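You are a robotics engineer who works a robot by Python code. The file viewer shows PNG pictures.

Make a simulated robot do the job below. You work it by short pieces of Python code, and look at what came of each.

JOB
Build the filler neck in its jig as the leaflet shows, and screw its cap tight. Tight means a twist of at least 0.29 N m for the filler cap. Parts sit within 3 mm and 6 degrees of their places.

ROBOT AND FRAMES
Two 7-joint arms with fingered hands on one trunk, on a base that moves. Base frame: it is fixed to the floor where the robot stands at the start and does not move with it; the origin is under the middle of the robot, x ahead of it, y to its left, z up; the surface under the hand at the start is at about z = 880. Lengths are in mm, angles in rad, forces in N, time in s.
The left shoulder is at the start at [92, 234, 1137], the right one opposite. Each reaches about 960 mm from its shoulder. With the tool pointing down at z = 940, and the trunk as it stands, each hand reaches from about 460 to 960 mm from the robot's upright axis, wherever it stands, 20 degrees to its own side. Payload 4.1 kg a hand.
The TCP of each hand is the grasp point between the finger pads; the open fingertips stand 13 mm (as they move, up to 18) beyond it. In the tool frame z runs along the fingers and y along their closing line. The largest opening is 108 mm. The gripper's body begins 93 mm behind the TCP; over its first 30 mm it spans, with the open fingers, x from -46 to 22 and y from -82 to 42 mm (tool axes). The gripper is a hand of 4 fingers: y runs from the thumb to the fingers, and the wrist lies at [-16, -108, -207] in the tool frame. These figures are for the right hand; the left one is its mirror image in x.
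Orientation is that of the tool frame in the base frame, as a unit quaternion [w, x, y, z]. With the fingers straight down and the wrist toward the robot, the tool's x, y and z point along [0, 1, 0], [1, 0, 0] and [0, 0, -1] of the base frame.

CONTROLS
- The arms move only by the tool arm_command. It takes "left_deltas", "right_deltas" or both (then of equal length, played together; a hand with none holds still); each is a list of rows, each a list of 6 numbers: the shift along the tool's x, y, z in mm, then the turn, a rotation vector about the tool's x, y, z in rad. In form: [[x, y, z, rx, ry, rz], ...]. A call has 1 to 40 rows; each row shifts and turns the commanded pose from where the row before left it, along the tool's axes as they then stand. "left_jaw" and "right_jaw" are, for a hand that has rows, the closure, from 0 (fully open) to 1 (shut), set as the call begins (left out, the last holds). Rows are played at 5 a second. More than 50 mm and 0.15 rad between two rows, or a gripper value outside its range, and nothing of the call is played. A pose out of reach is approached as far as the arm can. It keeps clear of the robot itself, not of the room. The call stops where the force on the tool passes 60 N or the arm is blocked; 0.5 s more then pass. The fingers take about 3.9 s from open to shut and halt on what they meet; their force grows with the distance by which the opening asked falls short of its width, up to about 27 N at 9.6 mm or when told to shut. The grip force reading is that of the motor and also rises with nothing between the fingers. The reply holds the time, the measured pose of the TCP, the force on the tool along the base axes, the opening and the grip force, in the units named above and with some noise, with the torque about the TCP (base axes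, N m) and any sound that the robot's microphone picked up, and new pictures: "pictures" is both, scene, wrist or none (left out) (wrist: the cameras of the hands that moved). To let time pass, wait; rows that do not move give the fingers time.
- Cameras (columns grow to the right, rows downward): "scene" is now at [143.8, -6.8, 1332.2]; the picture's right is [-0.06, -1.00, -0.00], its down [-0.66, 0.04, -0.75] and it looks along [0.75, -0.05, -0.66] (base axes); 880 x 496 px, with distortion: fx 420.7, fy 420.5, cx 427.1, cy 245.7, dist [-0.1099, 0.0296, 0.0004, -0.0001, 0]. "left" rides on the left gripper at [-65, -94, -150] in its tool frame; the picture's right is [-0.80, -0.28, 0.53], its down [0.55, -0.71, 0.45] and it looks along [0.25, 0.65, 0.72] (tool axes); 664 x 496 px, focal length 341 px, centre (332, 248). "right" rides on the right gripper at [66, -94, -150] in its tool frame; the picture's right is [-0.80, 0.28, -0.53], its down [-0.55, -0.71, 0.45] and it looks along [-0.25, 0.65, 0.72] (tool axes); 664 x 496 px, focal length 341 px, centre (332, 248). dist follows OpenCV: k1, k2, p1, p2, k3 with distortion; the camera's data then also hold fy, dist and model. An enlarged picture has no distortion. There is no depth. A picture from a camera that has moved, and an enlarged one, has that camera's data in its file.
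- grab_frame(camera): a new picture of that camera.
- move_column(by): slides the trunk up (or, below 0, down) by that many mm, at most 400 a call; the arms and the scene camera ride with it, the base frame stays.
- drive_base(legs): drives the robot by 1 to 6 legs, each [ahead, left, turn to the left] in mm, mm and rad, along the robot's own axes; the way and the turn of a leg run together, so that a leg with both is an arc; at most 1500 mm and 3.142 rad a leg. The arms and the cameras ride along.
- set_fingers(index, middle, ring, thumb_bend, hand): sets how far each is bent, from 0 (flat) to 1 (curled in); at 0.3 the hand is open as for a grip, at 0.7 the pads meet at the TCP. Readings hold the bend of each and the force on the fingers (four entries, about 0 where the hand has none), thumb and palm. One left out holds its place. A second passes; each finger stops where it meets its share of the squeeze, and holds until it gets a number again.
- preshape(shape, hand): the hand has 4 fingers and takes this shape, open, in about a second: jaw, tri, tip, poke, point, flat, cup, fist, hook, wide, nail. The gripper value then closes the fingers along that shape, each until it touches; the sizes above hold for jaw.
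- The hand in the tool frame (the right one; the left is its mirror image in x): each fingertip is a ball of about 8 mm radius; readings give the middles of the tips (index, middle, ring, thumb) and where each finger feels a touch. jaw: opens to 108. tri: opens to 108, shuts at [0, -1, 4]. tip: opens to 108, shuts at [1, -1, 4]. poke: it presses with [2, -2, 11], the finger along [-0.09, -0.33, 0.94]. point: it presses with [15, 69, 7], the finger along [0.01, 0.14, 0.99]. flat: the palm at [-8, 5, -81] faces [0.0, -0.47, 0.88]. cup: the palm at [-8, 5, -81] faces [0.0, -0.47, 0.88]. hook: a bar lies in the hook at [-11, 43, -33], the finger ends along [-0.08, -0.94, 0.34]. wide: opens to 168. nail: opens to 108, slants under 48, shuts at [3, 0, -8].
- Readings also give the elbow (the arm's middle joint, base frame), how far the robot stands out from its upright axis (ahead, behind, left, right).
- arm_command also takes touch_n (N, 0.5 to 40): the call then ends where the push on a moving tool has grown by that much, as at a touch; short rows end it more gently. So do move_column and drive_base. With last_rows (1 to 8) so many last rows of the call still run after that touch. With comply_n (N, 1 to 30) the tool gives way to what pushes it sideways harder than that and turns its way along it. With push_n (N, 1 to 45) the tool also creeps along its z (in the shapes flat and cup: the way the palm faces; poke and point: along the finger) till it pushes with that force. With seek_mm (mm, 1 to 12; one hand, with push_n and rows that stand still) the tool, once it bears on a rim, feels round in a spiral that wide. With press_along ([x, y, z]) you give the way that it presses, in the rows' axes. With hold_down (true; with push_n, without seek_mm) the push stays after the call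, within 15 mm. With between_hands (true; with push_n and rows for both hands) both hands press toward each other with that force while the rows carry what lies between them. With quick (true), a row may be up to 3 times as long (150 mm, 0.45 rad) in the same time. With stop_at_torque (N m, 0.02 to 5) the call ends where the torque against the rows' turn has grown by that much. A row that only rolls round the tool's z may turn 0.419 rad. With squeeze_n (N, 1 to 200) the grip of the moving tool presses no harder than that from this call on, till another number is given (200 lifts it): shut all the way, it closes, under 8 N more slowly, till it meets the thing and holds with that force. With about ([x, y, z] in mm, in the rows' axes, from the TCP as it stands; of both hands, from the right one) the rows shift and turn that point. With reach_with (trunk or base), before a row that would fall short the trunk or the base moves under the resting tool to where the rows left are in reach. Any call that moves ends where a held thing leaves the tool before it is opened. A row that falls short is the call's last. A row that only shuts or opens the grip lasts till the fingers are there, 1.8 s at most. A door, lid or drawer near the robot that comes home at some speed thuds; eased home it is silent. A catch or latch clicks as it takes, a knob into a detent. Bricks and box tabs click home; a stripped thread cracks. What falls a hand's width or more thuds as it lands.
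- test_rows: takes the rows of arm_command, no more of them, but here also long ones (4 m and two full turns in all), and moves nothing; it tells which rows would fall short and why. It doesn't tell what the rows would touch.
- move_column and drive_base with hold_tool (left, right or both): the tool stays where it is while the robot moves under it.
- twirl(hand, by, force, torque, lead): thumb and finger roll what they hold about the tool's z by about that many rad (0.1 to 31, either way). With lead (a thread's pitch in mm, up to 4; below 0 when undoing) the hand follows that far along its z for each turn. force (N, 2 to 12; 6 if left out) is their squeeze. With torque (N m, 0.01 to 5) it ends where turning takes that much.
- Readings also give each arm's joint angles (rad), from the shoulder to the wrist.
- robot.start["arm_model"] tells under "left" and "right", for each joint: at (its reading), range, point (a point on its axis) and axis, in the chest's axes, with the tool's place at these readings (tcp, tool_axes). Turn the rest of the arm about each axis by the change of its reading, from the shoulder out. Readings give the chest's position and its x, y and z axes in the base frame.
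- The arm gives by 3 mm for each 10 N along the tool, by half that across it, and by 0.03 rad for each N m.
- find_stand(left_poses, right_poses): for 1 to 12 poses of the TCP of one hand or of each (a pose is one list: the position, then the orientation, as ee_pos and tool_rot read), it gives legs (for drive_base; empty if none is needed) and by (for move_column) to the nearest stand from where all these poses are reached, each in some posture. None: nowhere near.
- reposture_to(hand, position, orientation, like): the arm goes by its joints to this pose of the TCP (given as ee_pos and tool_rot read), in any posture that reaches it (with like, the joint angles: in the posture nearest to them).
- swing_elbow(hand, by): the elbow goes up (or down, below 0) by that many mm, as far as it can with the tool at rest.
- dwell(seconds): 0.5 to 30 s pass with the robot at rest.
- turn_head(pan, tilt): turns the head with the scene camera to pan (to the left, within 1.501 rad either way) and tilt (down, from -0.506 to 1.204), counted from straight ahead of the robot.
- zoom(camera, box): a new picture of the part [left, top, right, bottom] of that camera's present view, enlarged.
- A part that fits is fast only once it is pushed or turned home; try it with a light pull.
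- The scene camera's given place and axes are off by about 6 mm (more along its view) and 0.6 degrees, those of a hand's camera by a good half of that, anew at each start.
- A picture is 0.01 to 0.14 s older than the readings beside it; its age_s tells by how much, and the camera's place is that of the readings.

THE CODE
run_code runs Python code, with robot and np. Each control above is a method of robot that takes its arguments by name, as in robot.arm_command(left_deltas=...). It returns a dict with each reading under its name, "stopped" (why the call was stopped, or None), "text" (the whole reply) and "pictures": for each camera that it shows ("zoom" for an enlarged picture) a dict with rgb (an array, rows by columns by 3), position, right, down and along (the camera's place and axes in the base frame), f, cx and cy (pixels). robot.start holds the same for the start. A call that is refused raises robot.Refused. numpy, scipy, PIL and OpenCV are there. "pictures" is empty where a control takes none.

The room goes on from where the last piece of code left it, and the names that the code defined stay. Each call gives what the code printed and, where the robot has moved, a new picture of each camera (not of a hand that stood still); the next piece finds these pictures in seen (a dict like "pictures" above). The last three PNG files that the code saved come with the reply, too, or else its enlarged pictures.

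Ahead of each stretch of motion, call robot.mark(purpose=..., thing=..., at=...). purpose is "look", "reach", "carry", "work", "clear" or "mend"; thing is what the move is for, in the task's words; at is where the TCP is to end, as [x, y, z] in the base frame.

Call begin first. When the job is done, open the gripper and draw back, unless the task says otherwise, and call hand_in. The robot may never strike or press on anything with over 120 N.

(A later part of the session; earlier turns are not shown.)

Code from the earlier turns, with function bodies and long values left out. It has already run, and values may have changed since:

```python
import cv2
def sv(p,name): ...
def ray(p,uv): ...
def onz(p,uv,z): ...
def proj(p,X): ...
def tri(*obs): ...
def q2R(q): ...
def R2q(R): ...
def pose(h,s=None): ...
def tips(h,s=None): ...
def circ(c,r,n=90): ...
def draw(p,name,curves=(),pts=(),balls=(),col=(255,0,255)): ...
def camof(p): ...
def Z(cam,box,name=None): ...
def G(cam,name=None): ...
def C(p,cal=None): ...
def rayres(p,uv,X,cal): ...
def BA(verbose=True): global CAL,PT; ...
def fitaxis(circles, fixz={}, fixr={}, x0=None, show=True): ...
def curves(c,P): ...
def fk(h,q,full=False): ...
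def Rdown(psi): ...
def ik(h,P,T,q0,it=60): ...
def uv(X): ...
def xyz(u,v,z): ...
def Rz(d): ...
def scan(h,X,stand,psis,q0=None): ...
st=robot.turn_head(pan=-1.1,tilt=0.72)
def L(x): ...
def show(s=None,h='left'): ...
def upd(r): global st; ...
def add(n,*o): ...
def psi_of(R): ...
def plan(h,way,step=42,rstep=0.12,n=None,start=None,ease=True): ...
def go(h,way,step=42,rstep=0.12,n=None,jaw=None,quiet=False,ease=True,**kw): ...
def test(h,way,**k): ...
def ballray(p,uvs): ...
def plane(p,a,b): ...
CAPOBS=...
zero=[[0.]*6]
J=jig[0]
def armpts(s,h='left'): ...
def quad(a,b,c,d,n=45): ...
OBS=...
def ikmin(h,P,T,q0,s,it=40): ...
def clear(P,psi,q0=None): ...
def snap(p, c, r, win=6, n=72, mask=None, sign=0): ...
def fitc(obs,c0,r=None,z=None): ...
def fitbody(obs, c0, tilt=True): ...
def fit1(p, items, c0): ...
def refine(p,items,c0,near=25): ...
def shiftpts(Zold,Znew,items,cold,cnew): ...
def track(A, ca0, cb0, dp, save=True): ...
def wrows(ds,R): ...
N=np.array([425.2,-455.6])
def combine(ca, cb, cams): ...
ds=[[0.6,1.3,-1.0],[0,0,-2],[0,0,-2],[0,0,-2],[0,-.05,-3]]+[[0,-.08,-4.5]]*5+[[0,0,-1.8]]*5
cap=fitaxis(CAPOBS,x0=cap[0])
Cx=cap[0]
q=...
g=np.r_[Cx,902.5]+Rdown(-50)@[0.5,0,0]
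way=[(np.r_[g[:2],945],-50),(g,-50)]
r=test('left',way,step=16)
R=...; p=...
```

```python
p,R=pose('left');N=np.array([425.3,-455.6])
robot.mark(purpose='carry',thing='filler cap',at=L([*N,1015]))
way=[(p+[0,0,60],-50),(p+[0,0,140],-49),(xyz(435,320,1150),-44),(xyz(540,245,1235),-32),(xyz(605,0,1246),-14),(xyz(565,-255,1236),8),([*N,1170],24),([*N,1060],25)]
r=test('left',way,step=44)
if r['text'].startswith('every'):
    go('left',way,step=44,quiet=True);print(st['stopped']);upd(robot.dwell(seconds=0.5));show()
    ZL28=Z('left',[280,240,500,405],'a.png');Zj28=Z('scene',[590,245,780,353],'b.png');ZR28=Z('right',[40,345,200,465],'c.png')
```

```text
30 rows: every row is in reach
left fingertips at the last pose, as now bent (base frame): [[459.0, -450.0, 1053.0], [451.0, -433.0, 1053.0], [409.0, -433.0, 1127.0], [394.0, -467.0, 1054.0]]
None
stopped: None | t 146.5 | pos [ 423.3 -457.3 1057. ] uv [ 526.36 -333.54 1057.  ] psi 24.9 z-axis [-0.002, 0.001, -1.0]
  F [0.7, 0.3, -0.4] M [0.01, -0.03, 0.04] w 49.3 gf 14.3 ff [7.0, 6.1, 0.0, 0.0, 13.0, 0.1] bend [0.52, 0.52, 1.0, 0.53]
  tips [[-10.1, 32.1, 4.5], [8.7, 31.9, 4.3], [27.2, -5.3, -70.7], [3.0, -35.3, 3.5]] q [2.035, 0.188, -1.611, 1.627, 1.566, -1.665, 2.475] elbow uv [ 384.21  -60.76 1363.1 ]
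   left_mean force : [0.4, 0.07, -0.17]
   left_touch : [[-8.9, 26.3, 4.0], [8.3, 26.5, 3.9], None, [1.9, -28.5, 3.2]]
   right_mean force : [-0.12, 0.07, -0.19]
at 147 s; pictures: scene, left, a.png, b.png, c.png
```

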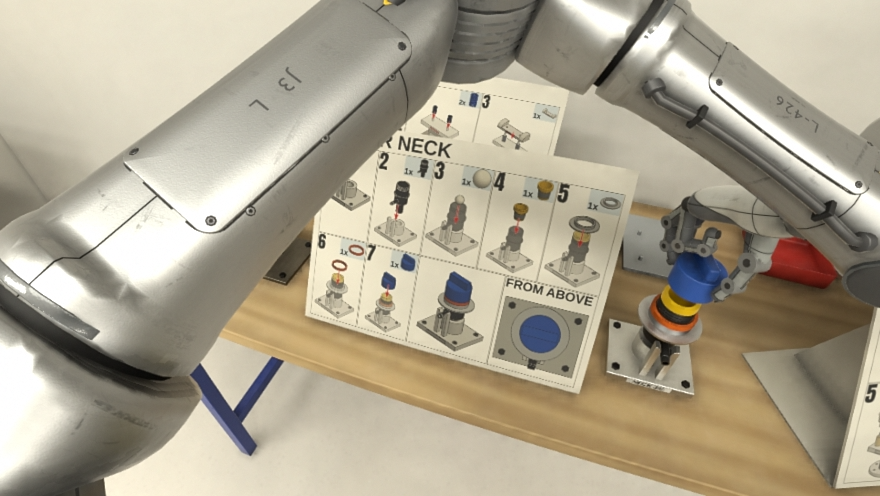

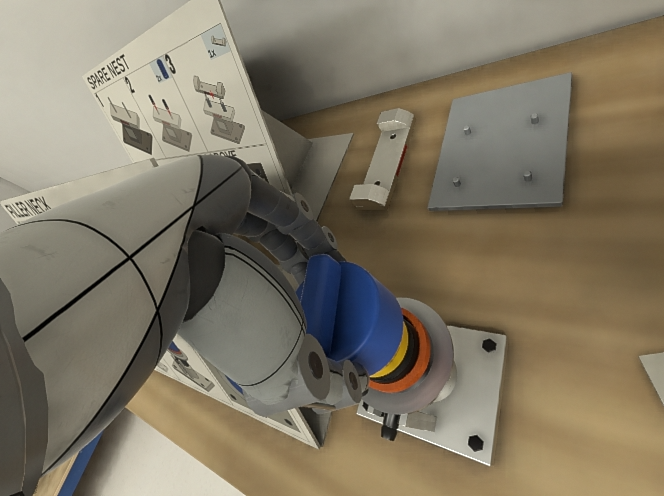

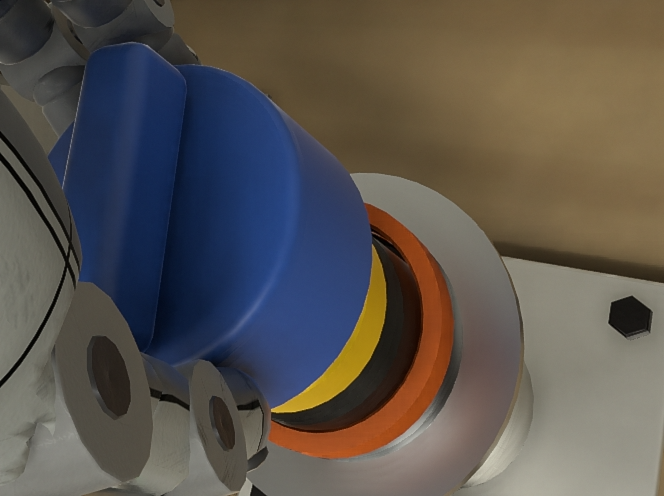

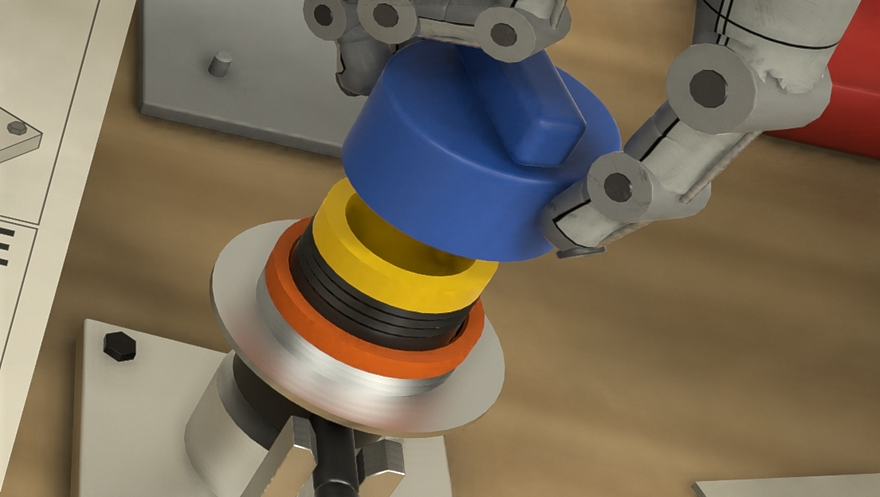

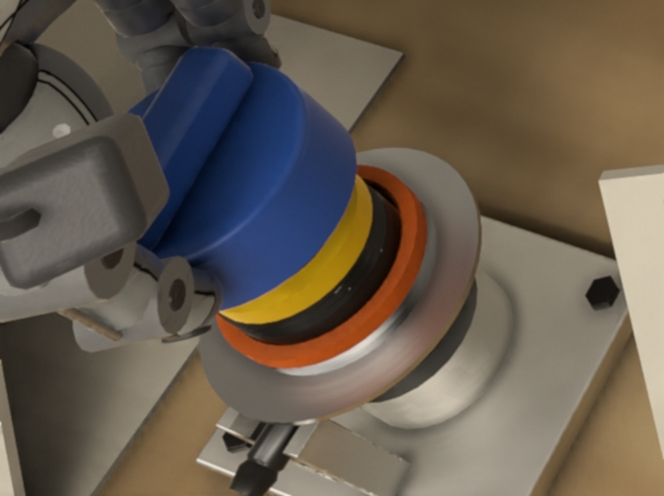

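```python
p28,R=pose('left')
A={'L':(ZL28,[([(363,197),(372,250),(364,300),(340,352),(305,390),(280,404)],29.35,0)],[([(380,258),(386,300),(374,350),(340,392),(295,412)],23.55,-9.3)]),
   'S':(Zj28,[([(342,160),(355,192),(390,224),(440,249),(500,261),(540,256)],29.35,0)],[([(313,232),(325,262),(360,292),(405,310),(440,313),(470,305)],23.55,-9.3)]),
   'R':(ZR28,[([(357,165),(348,205),(320,248),(280,286),(235,306)],29.35,0)],[([(372,215),(360,258),(325,298),(275,321),(240,322)],23.55,-9.3)])}
zr=p28[2]-25.4
CA=[];CB=[];CO=[]
for k,(Zp,a,b) in A.items():
    ca,ma=refine(Zp,a,[423,-457,zr]);cb,mb=refine(Zp,b,[425,-455,1010.3]);CA.append(ca);CB.append(cb);CO.append(C(Zp)['position'])
    print(k,ca,cb,'move',(cb-ca)[:2],round(ma,2),round(mb,2))
x=combine(CA,CB,CO)
for (k,(Zp,a,b)),ca,cb,nm in zip(A.items(),CA,CB,'abc'):
    draw(C(Zp),nm+'.png',[circ(ca,29.35),circ(ca+[0,0,31.2],29.05),circ(cb,23.55),circ(cb-[0,0,9.3],23.55),circ(cb-[0,0,41.7],42)])
```

```text
L [ 423.3  -460.77 1031.6 ] [ 423.57 -457.56 1010.3 ] move [0.26 3.22] 0.05 0.05
S [ 424.78 -458.28 1031.6 ] [ 425.09 -455.16 1010.3 ] move [0.31 3.12] 0.08 0.07
R [ 424.84 -459.65 1031.6 ] [ 424.94 -456.64 1010.3 ] move [0.1  3.01] 0.09 0.05
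move [0.21 3.11] dz -0.02 res [-0.05 -0.09 -0.08 -0.02  0.12  0.12]
at 147 s; pictures: a.png, b.png, c.png
```

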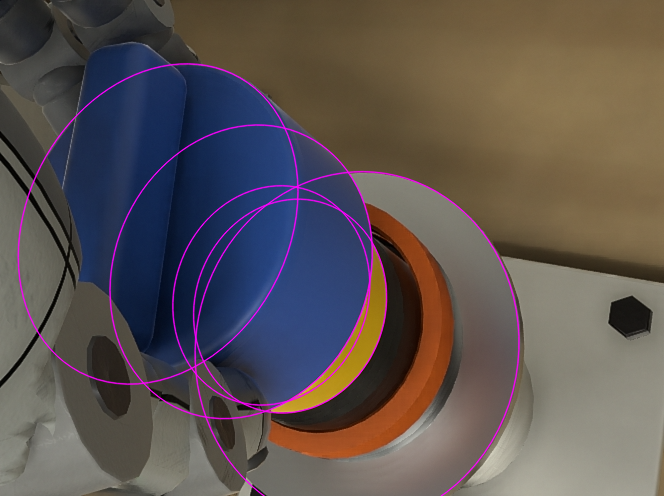

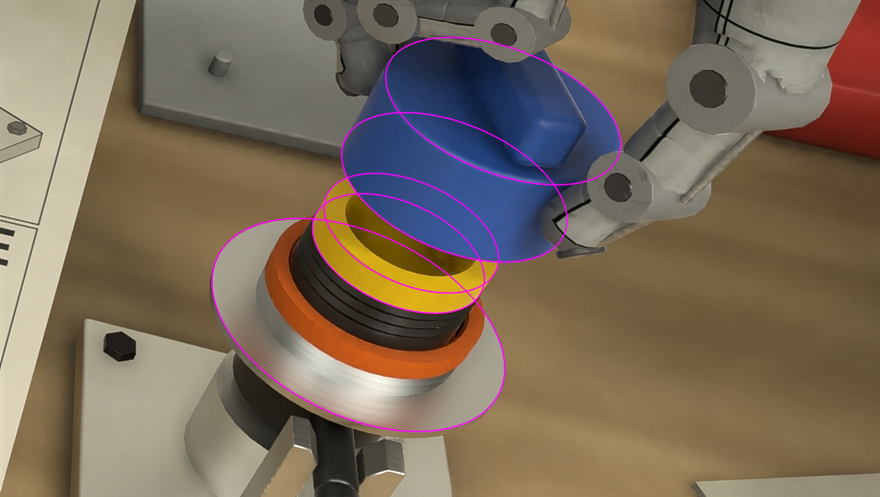

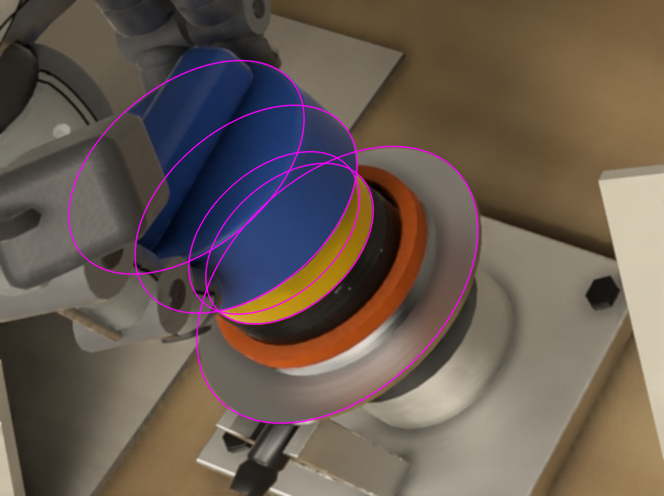

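```python
go('left',[(p28+[0.2,3.0,-16],R)],n=4,quiet=True);upd(robot.dwell(seconds=0.5));show()
p29=pose('left')[0];dp=p29-p28
boxes={'L':('left',[280,240,500,405]),'S':('scene',[590,245,780,353]),'R':('right',[40,345,200,465])}
CA2=[];CB2=[];CO=[];Z29={}
for (k,(Zp,a,b)),ca,cb,nm in zip(A.items(),CA,CB,'abc'):
    Zn_=Z(*boxes[k]);Z29[k]=Zn_;res=[]
    for it,c,d in ((a,ca,dp),(b,cb,np.zeros(3))):
        it2=shiftpts(Zp,Zn_,it,c,c+d);c=c+d
        for win in (6,3):
            s_=[(snap(Zn_,c+[0,0,h],r,win,n=180,mask=lambda a_,us=us:np.min(np.linalg.norm(np.array(us)-a_,axis=1))<25),r,h) for us,r,h in it2]
            s_=[i for i in s_ if len(i[0])]
            c,m=fit1(Zn_,s_,c) if s_ else (c,9)
        res.append((c,m))
    print(k,res[0][0],res[1][0],'move',(res[1][0]-res[0][0])[:2],round(res[0][1],2),round(res[1][1],2))
    CA2.append(res[0][0]);CB2.append(res[1][0]);CO.append(C(Zn_)['position'])
    draw(C(Zn_),nm+'.png',[circ(res[0][0],29.35),circ(res[1][0]-[0,0,9.3],23.55),circ(res[1][0]-[0,0,41.7],42)])
x=combine(CA2,CB2,CO)
```

```text
stopped: None | t 149.0 | pos [ 424.1 -453.1 1042.2] uv [ 526.06 -329.27 1042.2 ] psi 24.9 z-axis [-0.002, 0.001, -1.0]
  F [0.4, -0.4, -0.8] M [0.0, 0.04, 0.02] w 49.1 gf 14.1 ff [7.1, 6.2, 0.1, 0.1, 13.1, 0.1] bend [0.52, 0.52, 1.0, 0.53]
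  tips [[-10.1, 32.1, 4.5], [8.7, 31.9, 4.3], [27.2, -5.3, -70.7], [3.0, -35.3, 3.5]] q [2.012, 0.19, -1.627, 1.649, 1.545, -1.651, 2.498] elbow uv [ 391.13  -53.34 1354.4 ]
   left_mean force : [-0.18, -0.14, -0.56]
   left_touch : [[-9.3, 27.2, 4.3], [7.4, 26.8, 4.1], None, [2.5, -28.9, 3.0]]
   right_mean force : [0.18, 0.11, -0.03]
L [ 424.14 -456.55 1016.8 ] [ 423.88 -457.71 1010.3 ] move [-0.26 -1.16] 0.05 0.05
S [ 424.57 -452.57 1016.8 ] [ 425.   -455.09 1010.3 ] move [ 0.43 -2.52] 0.06 0.05
R [ 425.33 -455.47 1016.8 ] [ 424.88 -456.65 1010.3 ] move [-0.45 -1.19] 0.08 0.06
move [-0.65 -1.79] dz -1.02 res [-0.04 -0.06 -0.11 -0.04  0.15  0.1 ]
at 149 s; pictures: scene, left, a.png, b.png, c.png
```

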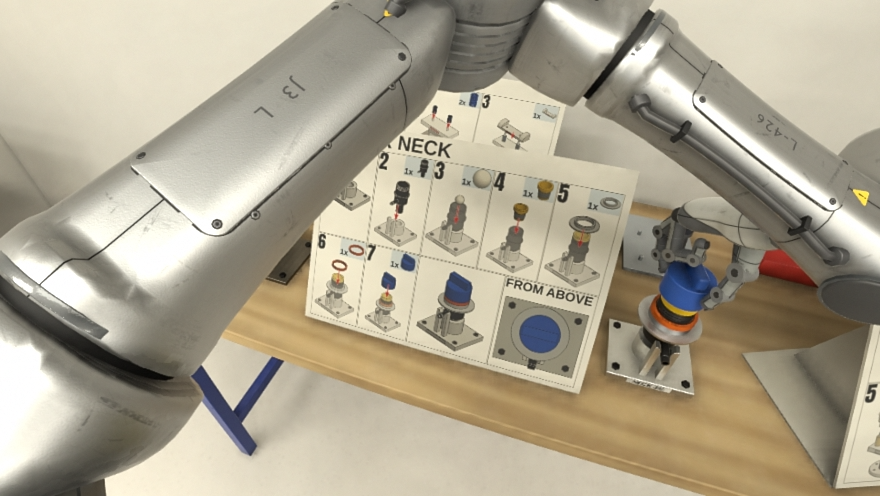

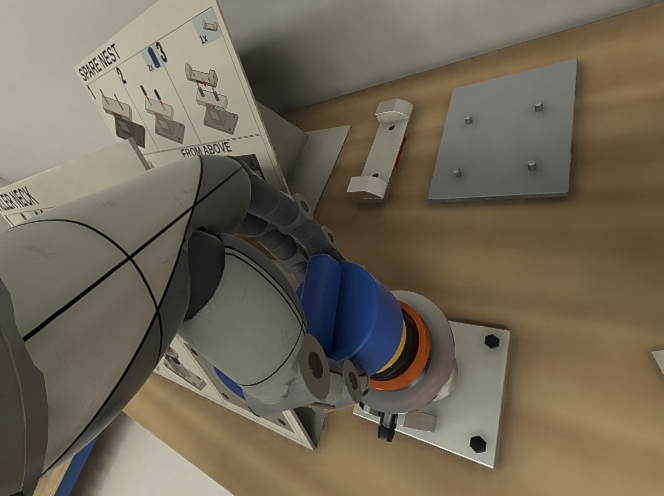

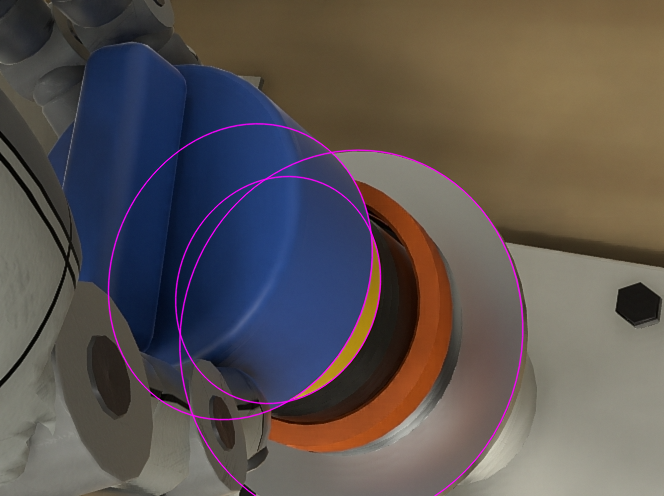

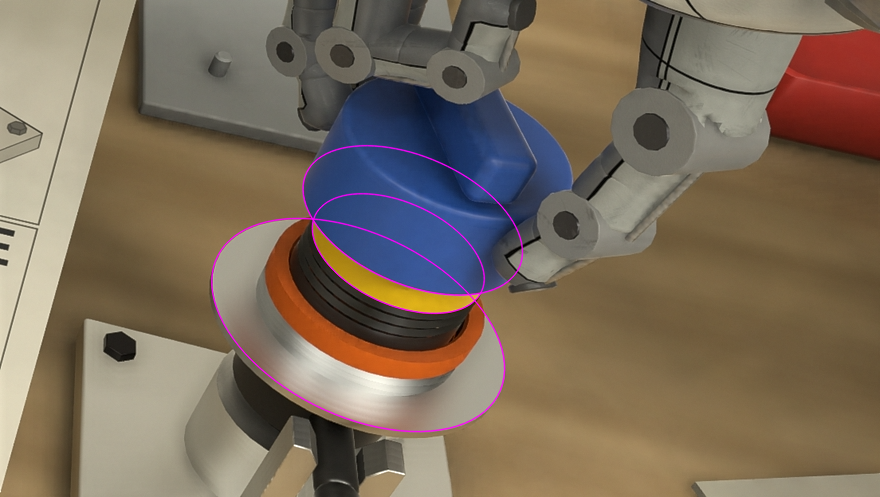

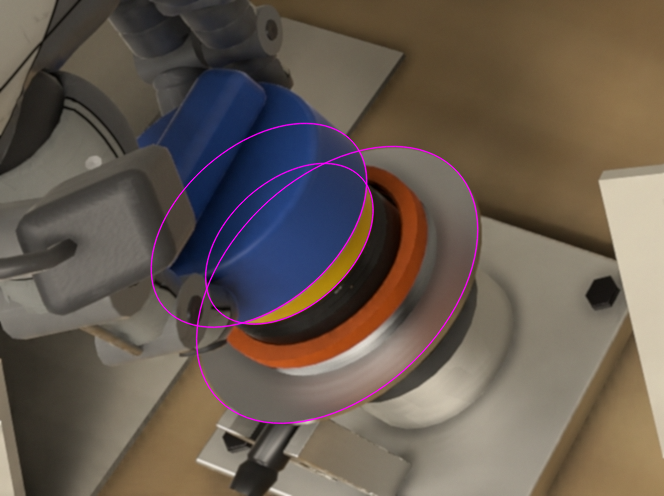

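```python
p,R=pose('left')
ds=[[-0.6,-1.7,-1.0],[0,0,-1.5],[0,0,-2],[0,0,-2],[0,0,-2]]+[[0,-.03,-2.2]]*12
upd(robot.arm_command(left_deltas=wrows(ds,R),touch_n=3));show()
Zj30=Z('scene',[590,255,780,363],'a.png');ZR30=Z('right',[40,345,200,465],'b.png');ZL30=Z('left',[280,240,500,405],'c.png')
```

```text
stopped: stopped in row 14 (left hand): the force on the tool changed by as much as was asked; the commanded pose now lies on the row's line, as far along as the tool got | t 152.3 | pos [ 425.4 -452.7 1016.9] uv [ 527.21 -328.55 1016.9 ] psi 24.9 z-axis [-0.002, 0.001, -1.0]
  F [-0.2, -0.3, 0.2] M [-0.01, 0.03, -0.02] w 49.1 gf 14.3 ff [7.0, 6.2, 0.1, 0.0, 13.4, 0.1] bend [0.52, 0.52, 1.0, 0.53]
  tips [[-10.1, 32.1, 4.5], [8.7, 31.9, 4.3], [27.2, -5.3, -70.7], [3.0, -35.3, 3.5]] q [1.979, 0.171, -1.649, 1.646, 1.515, -1.635, 2.517] elbow uv [ 393.18  -57.55 1338.3 ]
   left_touch : [[-8.4, 27.3, 4.2], [8.0, 26.7, 4.0], None, [1.6, -29.5, 3.3]]
   left joints allow a turn about the tool's z of : [1.92, -0.698]
   stopped in row 14 (left hand) : the force on the tool changed by as much as was asked; the commanded pose now lies on the row's line, as far along as the tool got
at 152 s; pictures: scene, left, a.png, b.png, c.png
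```

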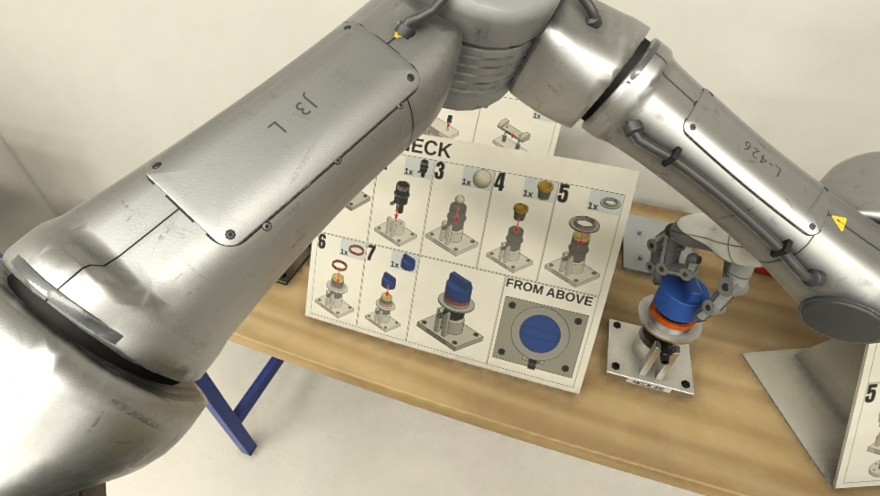

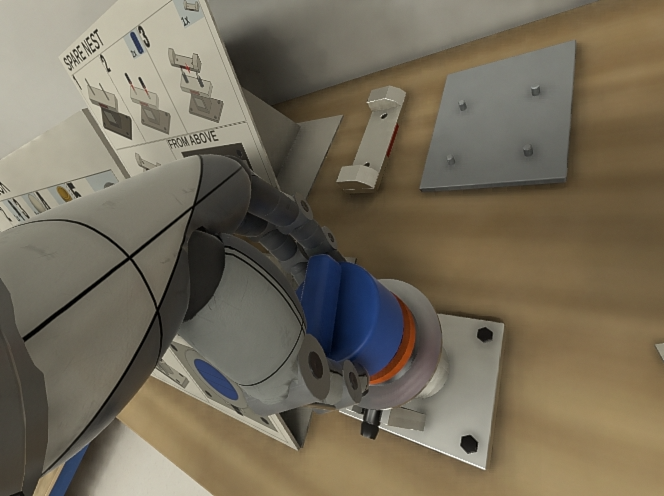

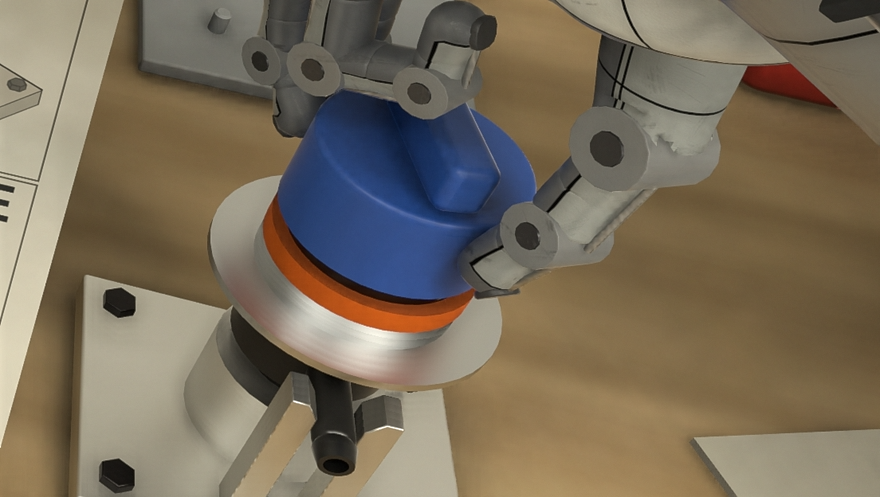

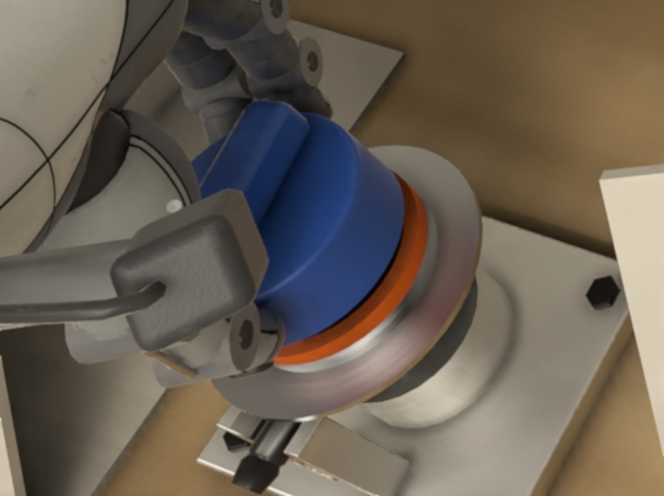

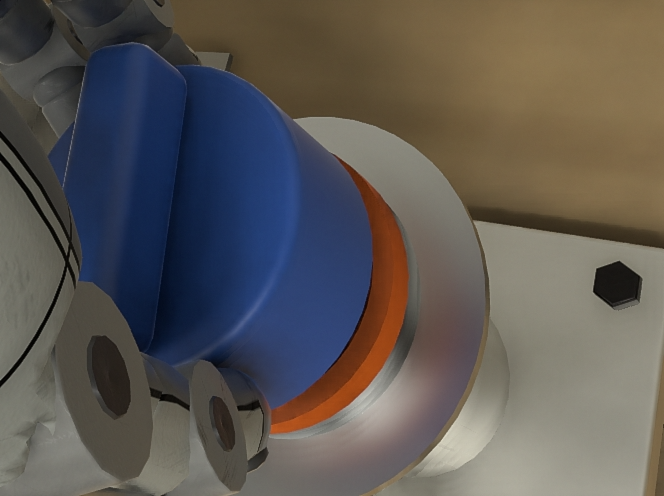

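```python
p,R=pose('left')
AX=np.array([424.6,-454.4])
rows=plan('left',[(np.r_[AX,p[2]],-75)],n=13)
print(np.round(rows,3)[[0,1,2,6,-1]]);print(robot.test_rows(left_deltas=rows)['text'])
def rollrows(total,n):
    w=np.ones(n);w[[0,-1]]=.5;return [[0,0,0,0,0,float(a)] for a in w/w.sum()*total]
rows=rollrows(np.radians(100),14);rows[0][:3]=L(R.T@np.array([-0.4,-0.9,0]))
robot.mark(purpose='work',thing='filler cap',at=L([*AX,1011]))
upd(robot.arm_command(left_deltas=rows,push_n=3,stop_at_torque=0.3));show()
Zj31=Z('scene',[590,255,780,363],'a.png');ZR31=Z('right',[40,345,200,465],'b.png');ZL31=Z('left',[280,240,500,405],'c.png')
```

```text
[[-0.04 -0.04 -0.   -0.   -0.    0.06]
 [-0.08 -0.09 -0.   -0.   -0.    0.11]
 [-0.13 -0.11 -0.   -0.   -0.    0.16]
 [-0.17 -0.01 -0.   -0.   -0.    0.16]
 [-0.04  0.04 -0.   -0.   -0.    0.06]]
every row is in reach
left fingertips at the last pose, as now bent (base frame): [[423.0, -489.0, 1014.0], [441.0, -484.0, 1014.0], [449.0, -443.0, 1089.0], [418.0, -420.0, 1015.0]]
stopped: None | t 155.5 | pos [ 425.1 -453.  1016.8] uv [ 527.   -328.92 1016.8 ] psi -74.9 z-axis [0.0, 0.0, -1.0]
  F [0.9, -1.9, 2.3] M [-0.14, -0.03, 0.03] w 48.9 gf 13.8 ff [7.5, 7.6, 0.1, 0.1, 12.9, 0.0] bend [0.52, 0.52, 1.0, 0.53]
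  tips [[-10.1, 32.1, 4.5], [8.7, 31.9, 4.3], [27.2, -5.3, -70.7], [2.4, -34.1, 3.2]] q [1.826, 0.55, -1.688, 1.908, 1.192, -0.661, 0.958] elbow uv [ 419.21   97.5  1325.  ]
   left_touch : [[-8.9, 27.3, 3.5], [8.2, 27.4, 3.5], None, [2.0, -29.4, 3.4]]
   left joints allow a turn about the tool's z of : [0.175, -2.443]
at 156 s; pictures: scene, left, a.png, b.png, c.png
```

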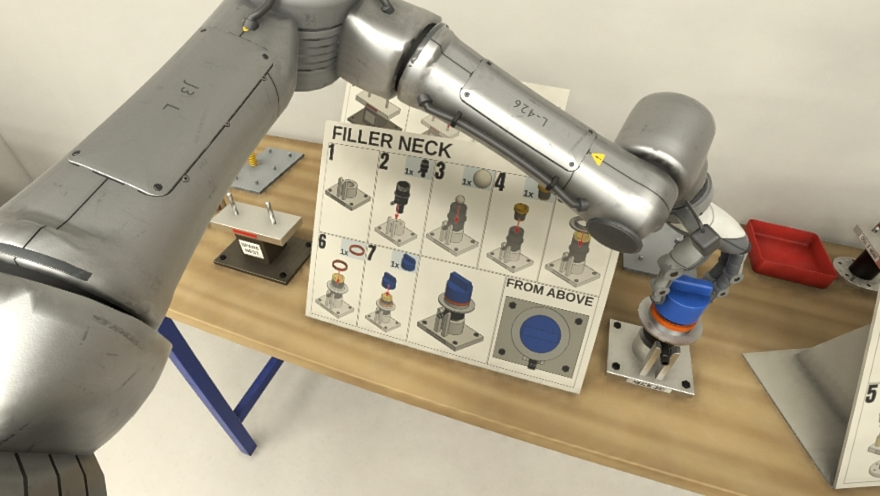

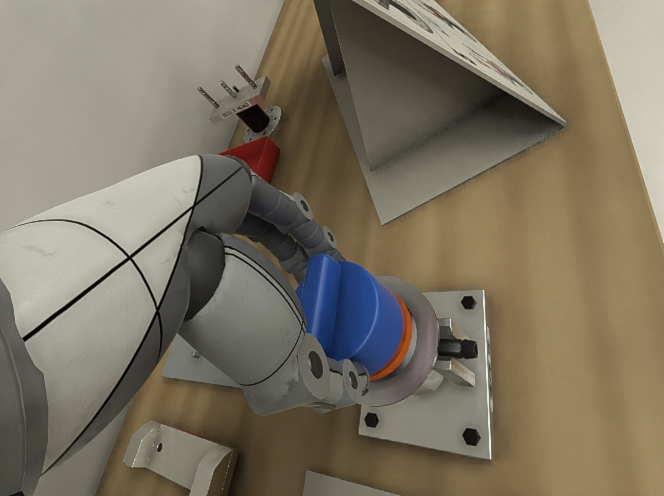

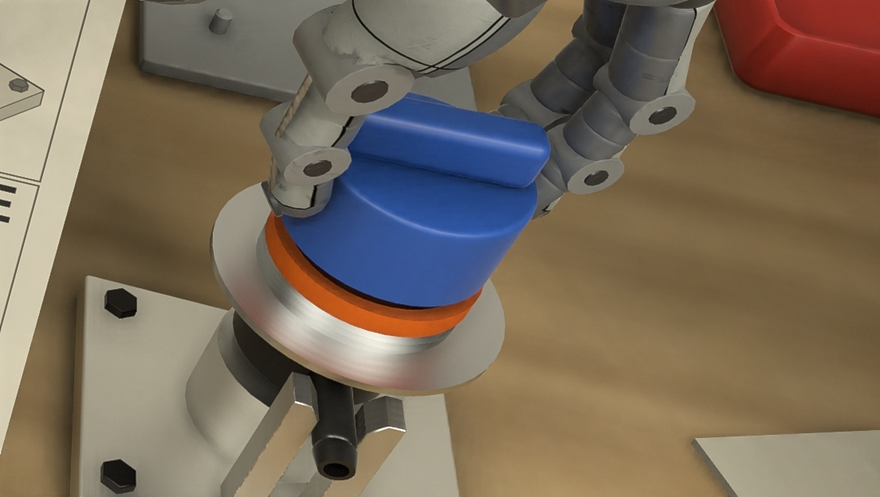

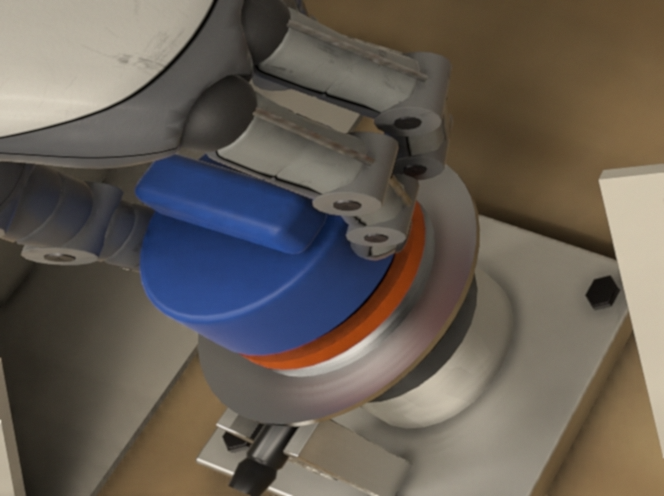

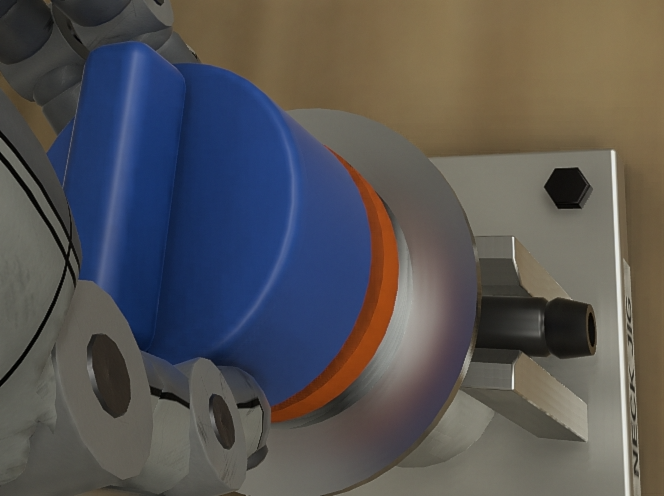

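```python
def regrip(psi=25,xy=(424.4,-454.2),dz=0,sq=14):
    p,R=pose('left');tgt=np.r_[xy,p[2]+dz]
    robot.mark(purpose='work',thing='filler cap',at=L(tgt))
    upd(robot.arm_command(left_deltas=zero*2,left_jaw=0.37))
    assert max(st['left_finger forces'])<1,st['left_finger forces']
    go('left',[(tgt,psi)],rstep=0.145,quiet=True);print('back',st['stopped'],pose('left')[0],st['left_gripper_width'])
    assert st['stopped'] is None
    upd(robot.arm_command(left_deltas=zero*2,left_jaw=1.0,squeeze_n=sq));show()
def stroke(deg=100,n=14,tq=0.3,push=3):
    upd(robot.arm_command(left_deltas=rollrows(np.radians(deg),n),push_n=push,stop_at_torque=tq));show()
def pics():
    return Z('scene',[590,255,780,363],'a.png'),Z('right',[40,345,200,465],'b.png'),Z('left',[280,240,500,405],'c.png')
regrip();stroke();P32=pics()
```

```text
back None [ 422.8 -453.8 1017.8] 68.7
stopped: None | t 162.3 | pos [ 423.  -453.7 1017.4] uv [ 525.15 -330.14 1017.4 ] psi 25.1 z-axis [-0.001, 0.003, -1.0]
  F [0.9, 0.3, 0.6] M [0.03, -0.02, 0.03] w 51.1 gf 13.9 ff [7.0, 6.9, 0.0, 0.1, 13.7, 0.1] bend [0.51, 0.51, 1.0, 0.51]
  tips [[-10.0, 33.4, 4.4], [8.8, 33.8, 4.4], [27.0, -6.3, -67.2], [3.2, -34.9, 2.7]] q [1.925, 0.168, -1.593, 1.646, 1.464, -1.705, 2.522] elbow uv [ 403.01  -56.4  1321.1 ]
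   left_mean force : [0.19, -0.05, 0.13]
   left_touch : [[-7.7, 28.3, 3.7], [8.1, 28.5, 3.6], None, [3.5, -28.5, 2.4]]
   right_mean force : [0.01, 0.01, -0.1]
   left joints allow a turn about the tool's z of : [1.92, -0.698]
stopped: None | t 165.7 | pos [ 423.2 -454.  1015.3] uv [ 525.42 -330.37 1015.3 ] psi -75.2 z-axis [0.0, 0.0, -1.0]
  F [0.8, 0.6, 3.2] M [0.02, -0.03, 0.04] w 50.5 gf 13.8 ff [7.1, 7.9, 0.0, 0.0, 14.5, 0.0] bend [0.51, 0.52, 1.0, 0.51]
  tips [[-10.0, 33.4, 4.4], [8.8, 33.8, 4.4], [27.4, -5.2, -70.7], [3.2, -34.9, 2.7]] q [1.78, 0.55, -1.635, 1.913, 1.178, -0.71, 0.935] elbow uv [ 423.31   99.62 1312.1 ]
   left_touch : [[-8.4, 27.9, 4.2], [7.6, 28.1, 4.2], None, [2.6, -29.0, 3.0]]
   left joints allow a turn about the tool's z of : [2.269, -2.443]
at 166 s; pictures: scene, a.png, b.png, c.png
```

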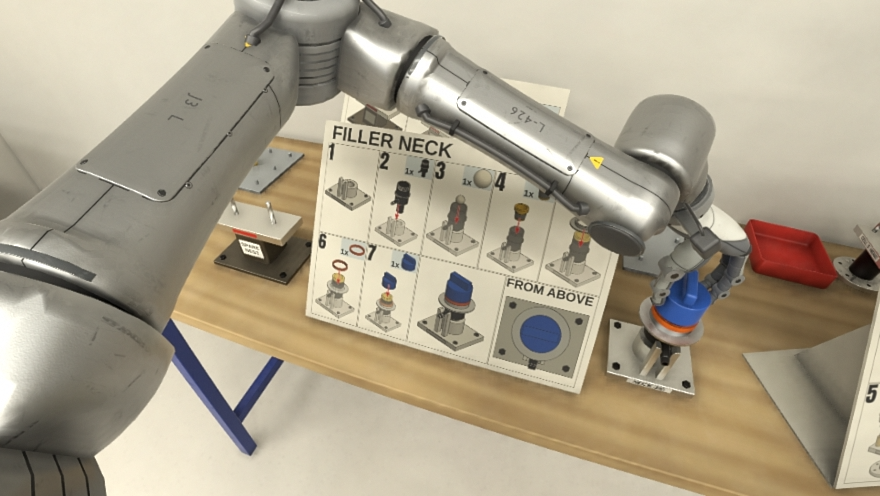

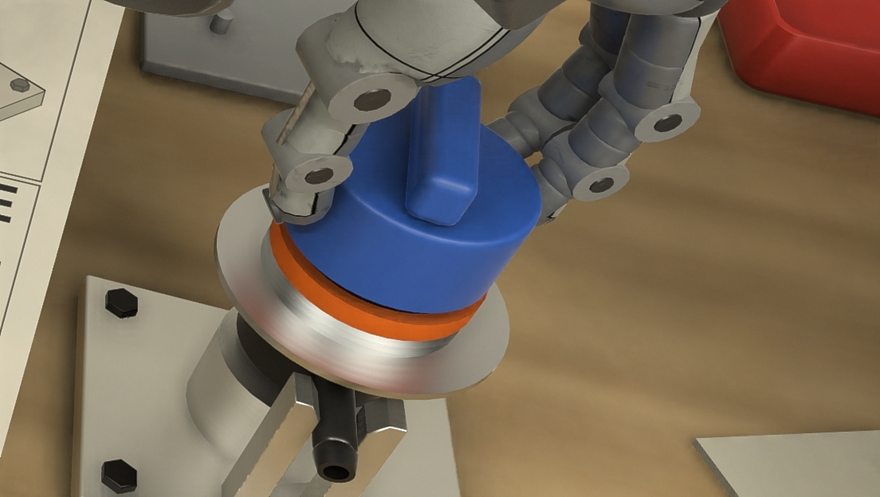

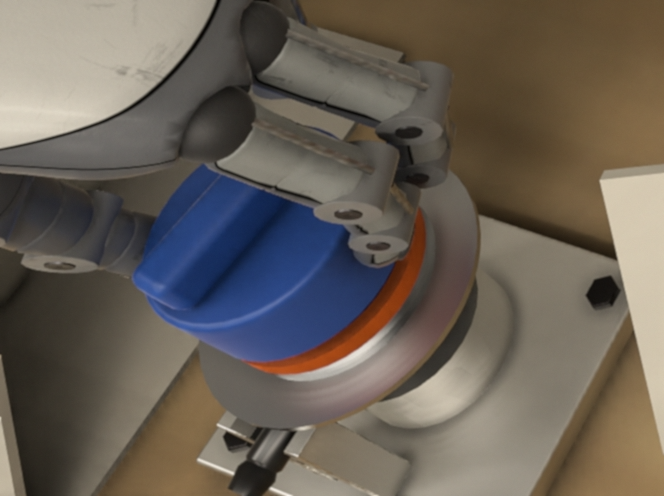

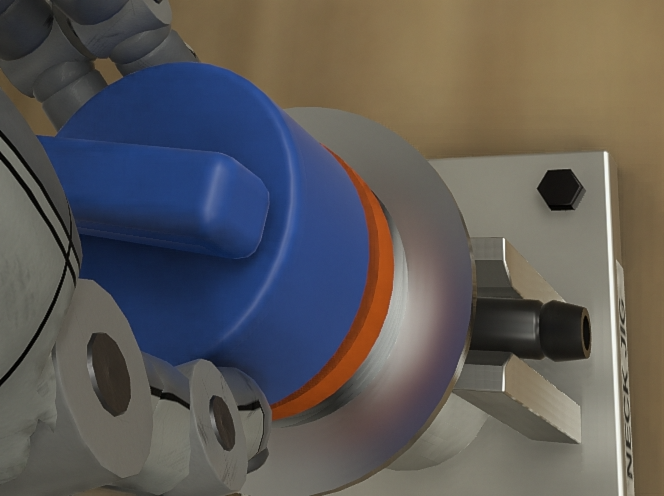

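```python
regrip(xy=(425.6,-453.8),dz=-1);stroke();P33=pics()
```

```text
back None [ 427.1 -454.6 1015.7] 68.9
stopped: None | t 172.3 | pos [ 427.1 -453.6 1014.8] uv [ 529.09 -328.99 1014.8 ] psi 24.9 z-axis [0.009, -0.001, -1.0]
  F [-0.3, 0.3, 0.1] M [0.02, -0.04, 0.1] w 49.5 gf 14.0 ff [7.6, 5.7, 0.0, 0.1, 13.9, 0.0] bend [0.52, 0.52, 0.99, 0.52]
  tips [[-9.9, 32.4, 3.3], [8.7, 32.0, 4.5], [27.1, -8.2, -66.5], [3.0, -36.0, 3.1]] q [1.888, 0.169, -1.567, 1.646, 1.424, -1.74, 2.515] elbow uv [ 405.9   -47.77 1306.1 ]
   left_mean force : [-0.29, 0.01, -0.09]
   left_touch : [[-10.6, 26.5, 3.2], [7.3, 26.7, 4.1], None, [2.6, -29.8, 3.5]]
   right_mean force : [0.31, 0.14, 0.11]
   left joints allow a turn about the tool's z of : [4.014, -0.698]
stopped: None | t 175.6 | pos [ 425.5 -455.  1013.9] uv [ 527.9  -330.75 1013.9 ] psi -75.1 z-axis [0.001, -0.008, -1.0]
  F [-0.9, -2.1, 2.3] M [-0.18, -0.03, 0.03] w 49.5 gf 14.4 ff [7.8, 6.4, 0.0, 0.0, 13.0, 0.1] bend [0.52, 0.52, 1.0, 0.52]
  tips [[-8.2, 32.0, 4.2], [9.7, 32.7, 3.8], [27.2, -5.1, -70.7], [2.9, -34.7, 2.6]] q [1.745, 0.55, -1.6, 1.908, 1.168, -0.74, 0.916] elbow uv [ 423.25  107.26 1296.4 ]
   left_touch : [[-9.0, 27.4, 4.6], [6.7, 27.1, 3.9], None, [2.8, -29.3, 2.6]]
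   left joints allow a turn about the tool's z of : [2.269, -2.443]
at 176 s; pictures: scene, a.png, b.png, c.png
```

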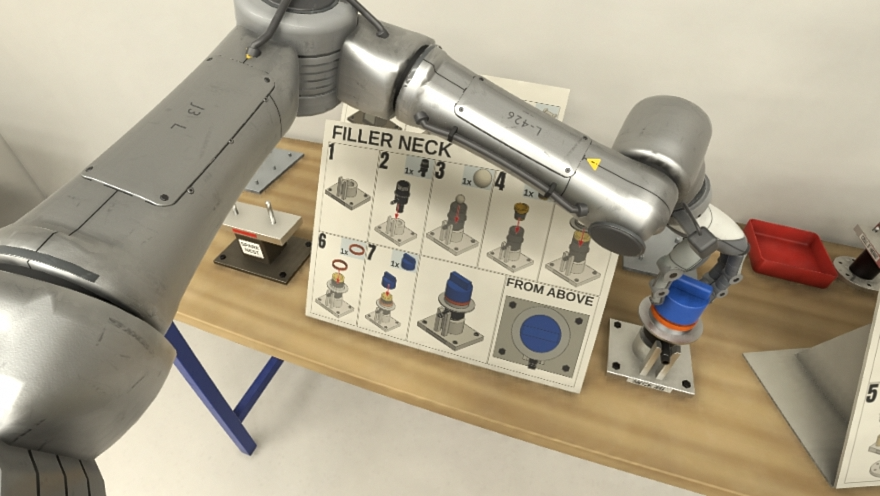

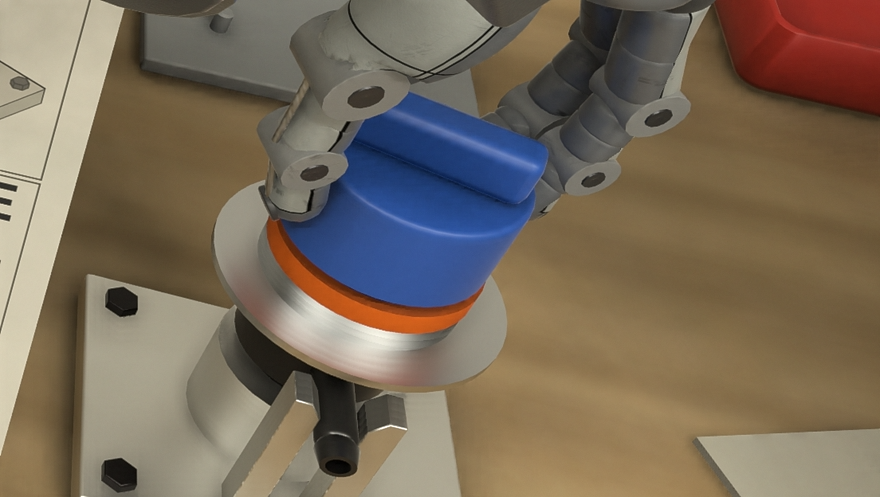

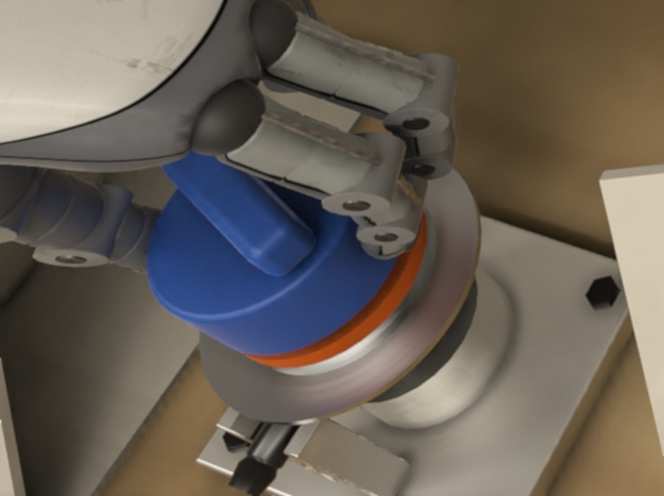

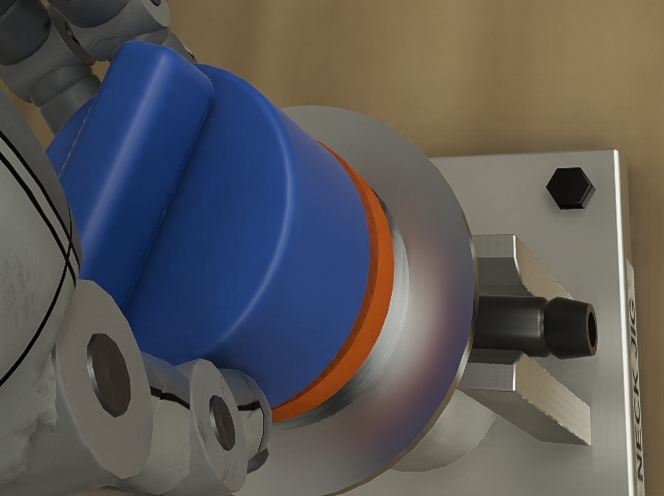

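```python
def edgepts(p,kind):
    im=p['rgb'].astype(int);r,g,b=im[...,0],im[...,1],im[...,2]
    m=((b>r+25)&(b>g+12)) if kind=='cap' else ((r>g*1.7)&(r>b*2.6)&(r>55))
    m=cv2.morphologyEx(m.astype(np.uint8),cv2.MORPH_OPEN,np.ones((3,3),np.uint8))
    return m
def lowedge(p,kind,c0,r):
    m=edgepts(p,kind);q=C(p);v=q['position'][:2]-c0[:2];a0=np.arctan2(v[1],v[0]);out=[]
    for a in a0+np.radians(np.linspace(-70,70,57)):
        X=np.r_[c0[:2]+r*np.array([np.cos(a),np.sin(a)]),c0[2]]
        zs=np.arange(-7,7,.05);uvs=proj(q,X+np.c_[0*zs,0*zs,zs]);ii=np.round(uvs).astype(int)
        if ii.min()<0 or ii[:,0].max()>=m.shape[1] or ii[:,1].max()>=m.shape[0]: continue
        k=np.flatnonzero(m[ii[:,1],ii[:,0]])
        if len(k) and k[0]>0: out.append(tuple(uvs[k[0]]))
    return out
def gap(Ps):
    CA=[];CB=[];CO=[]
    for p_ in Ps:
        ca,ma=fit1(p_,[(lowedge(p_,'cap',np.r_[425,-455,988.],29.35),29.35,0)],[425,-455,988.])
        cb,mb=fit1(p_,[(lowedge(p_,'ring',np.r_[425,-455,977.5],29.55),29.55,0)],[425,-455,977.5])
        CA.append(ca);CB.append(cb);CO.append(C(p_)['position'])
    x=combine(CA,CB,CO);print('   cap bottom above ring bottom',round(10.5+x[2],2))
for Ps in ((Zj30,ZR30,ZL30),(Zj31,ZR31,ZL31),P32,P33): gap(Ps)
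```

```text
move [ 0.29 -0.77] dz 4.44 res [ 0.33  0.15 -0.35  0.    0.02 -0.16]
   cap bottom above ring bottom 14.94
move [-0.02 -0.95] dz 3.08 res [ 0.24 -0.04  0.04 -0.1  -0.28  0.13]
   cap bottom above ring bottom 13.58
move [ 0.22 -1.02] dz 2.34 res [ 0.17 -0.07 -0.02 -0.08 -0.15  0.15]
   cap bottom above ring bottom 12.84
move [-0.04 -1.08] dz 1.53 res [ 0.15 -0.06 -0.03 -0.08 -0.11  0.14]
   cap bottom above ring bottom 12.03
at 176 s; pictures: none, as the robot has not moved
```

```python
regrip(xy=(424.6,-454.0),dz=-0.5);stroke();P34=pics();gap(P34)
```

```text
back None [ 424.5 -455.5 1014.6] 69.3
stopped: None | t 182.3 | pos [ 424.3 -455.5 1014.5] uv [ 526.87 -331.54 1014.5 ] psi 24.9 z-axis [0.009, 0.004, -1.0]
  F [-0.1, -0.4, -0.1] M [0.03, -0.01, 0.01] w 49.2 gf 14.0 ff [7.1, 6.7, 0.0, 0.0, 13.6, 0.0] bend [0.52, 0.52, 0.99, 0.52]
  tips [[-9.9, 30.5, 4.5], [9.1, 31.6, 3.9], [27.2, -8.1, -66.7], [2.5, -34.7, 2.9]] q [1.888, 0.159, -1.562, 1.637, 1.422, -1.749, 2.515] elbow uv [ 408.07  -54.02 1305.4 ]
   left_mean force : [-0.06, 0.13, 0.04]
   left_touch : [[-9.0, 25.8, 3.3], [6.8, 26.9, 4.2], None, [1.5, -29.3, 2.6]]
   right_mean force : [-0.3, 0.03, -0.23]
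   left joints allow a turn about the tool's z of : [4.014, -0.698]
stopped: None | t 185.6 | pos [ 424.4 -456.5 1012.1] uv [ 527.22 -332.48 1012.1 ] psi -75.1 z-axis [0.008, 0.003, -1.0]
  F [-0.6, -1.1, 2.4] M [-0.03, 0.05, 0.04] w 49.5 gf 13.9 ff [7.8, 7.4, 0.1, 0.0, 13.5, 0.0] bend [0.52, 0.52, 1.0, 0.52]
  tips [[-9.9, 30.5, 4.5], [9.1, 31.6, 3.9], [27.2, -3.3, -70.9], [2.5, -34.7, 2.9]] q [1.749, 0.543, -1.6, 1.906, 1.169, -0.752, 0.918] elbow uv [ 422.35  102.05 1297.9 ]
   left_touch : [[-8.8, 25.7, 4.1], [6.9, 26.8, 3.6], None, [2.8, -30.2, 3.8]]
   left joints allow a turn about the tool's z of : [2.269, -2.443]
move [-0.03 -0.97] dz 0.52 res [ 0.12  0.02 -0.03 -0.04 -0.09  0.03]
   cap bottom above ring bottom 11.02
at 186 s; pictures: scene, a.png, b.png, c.png
```

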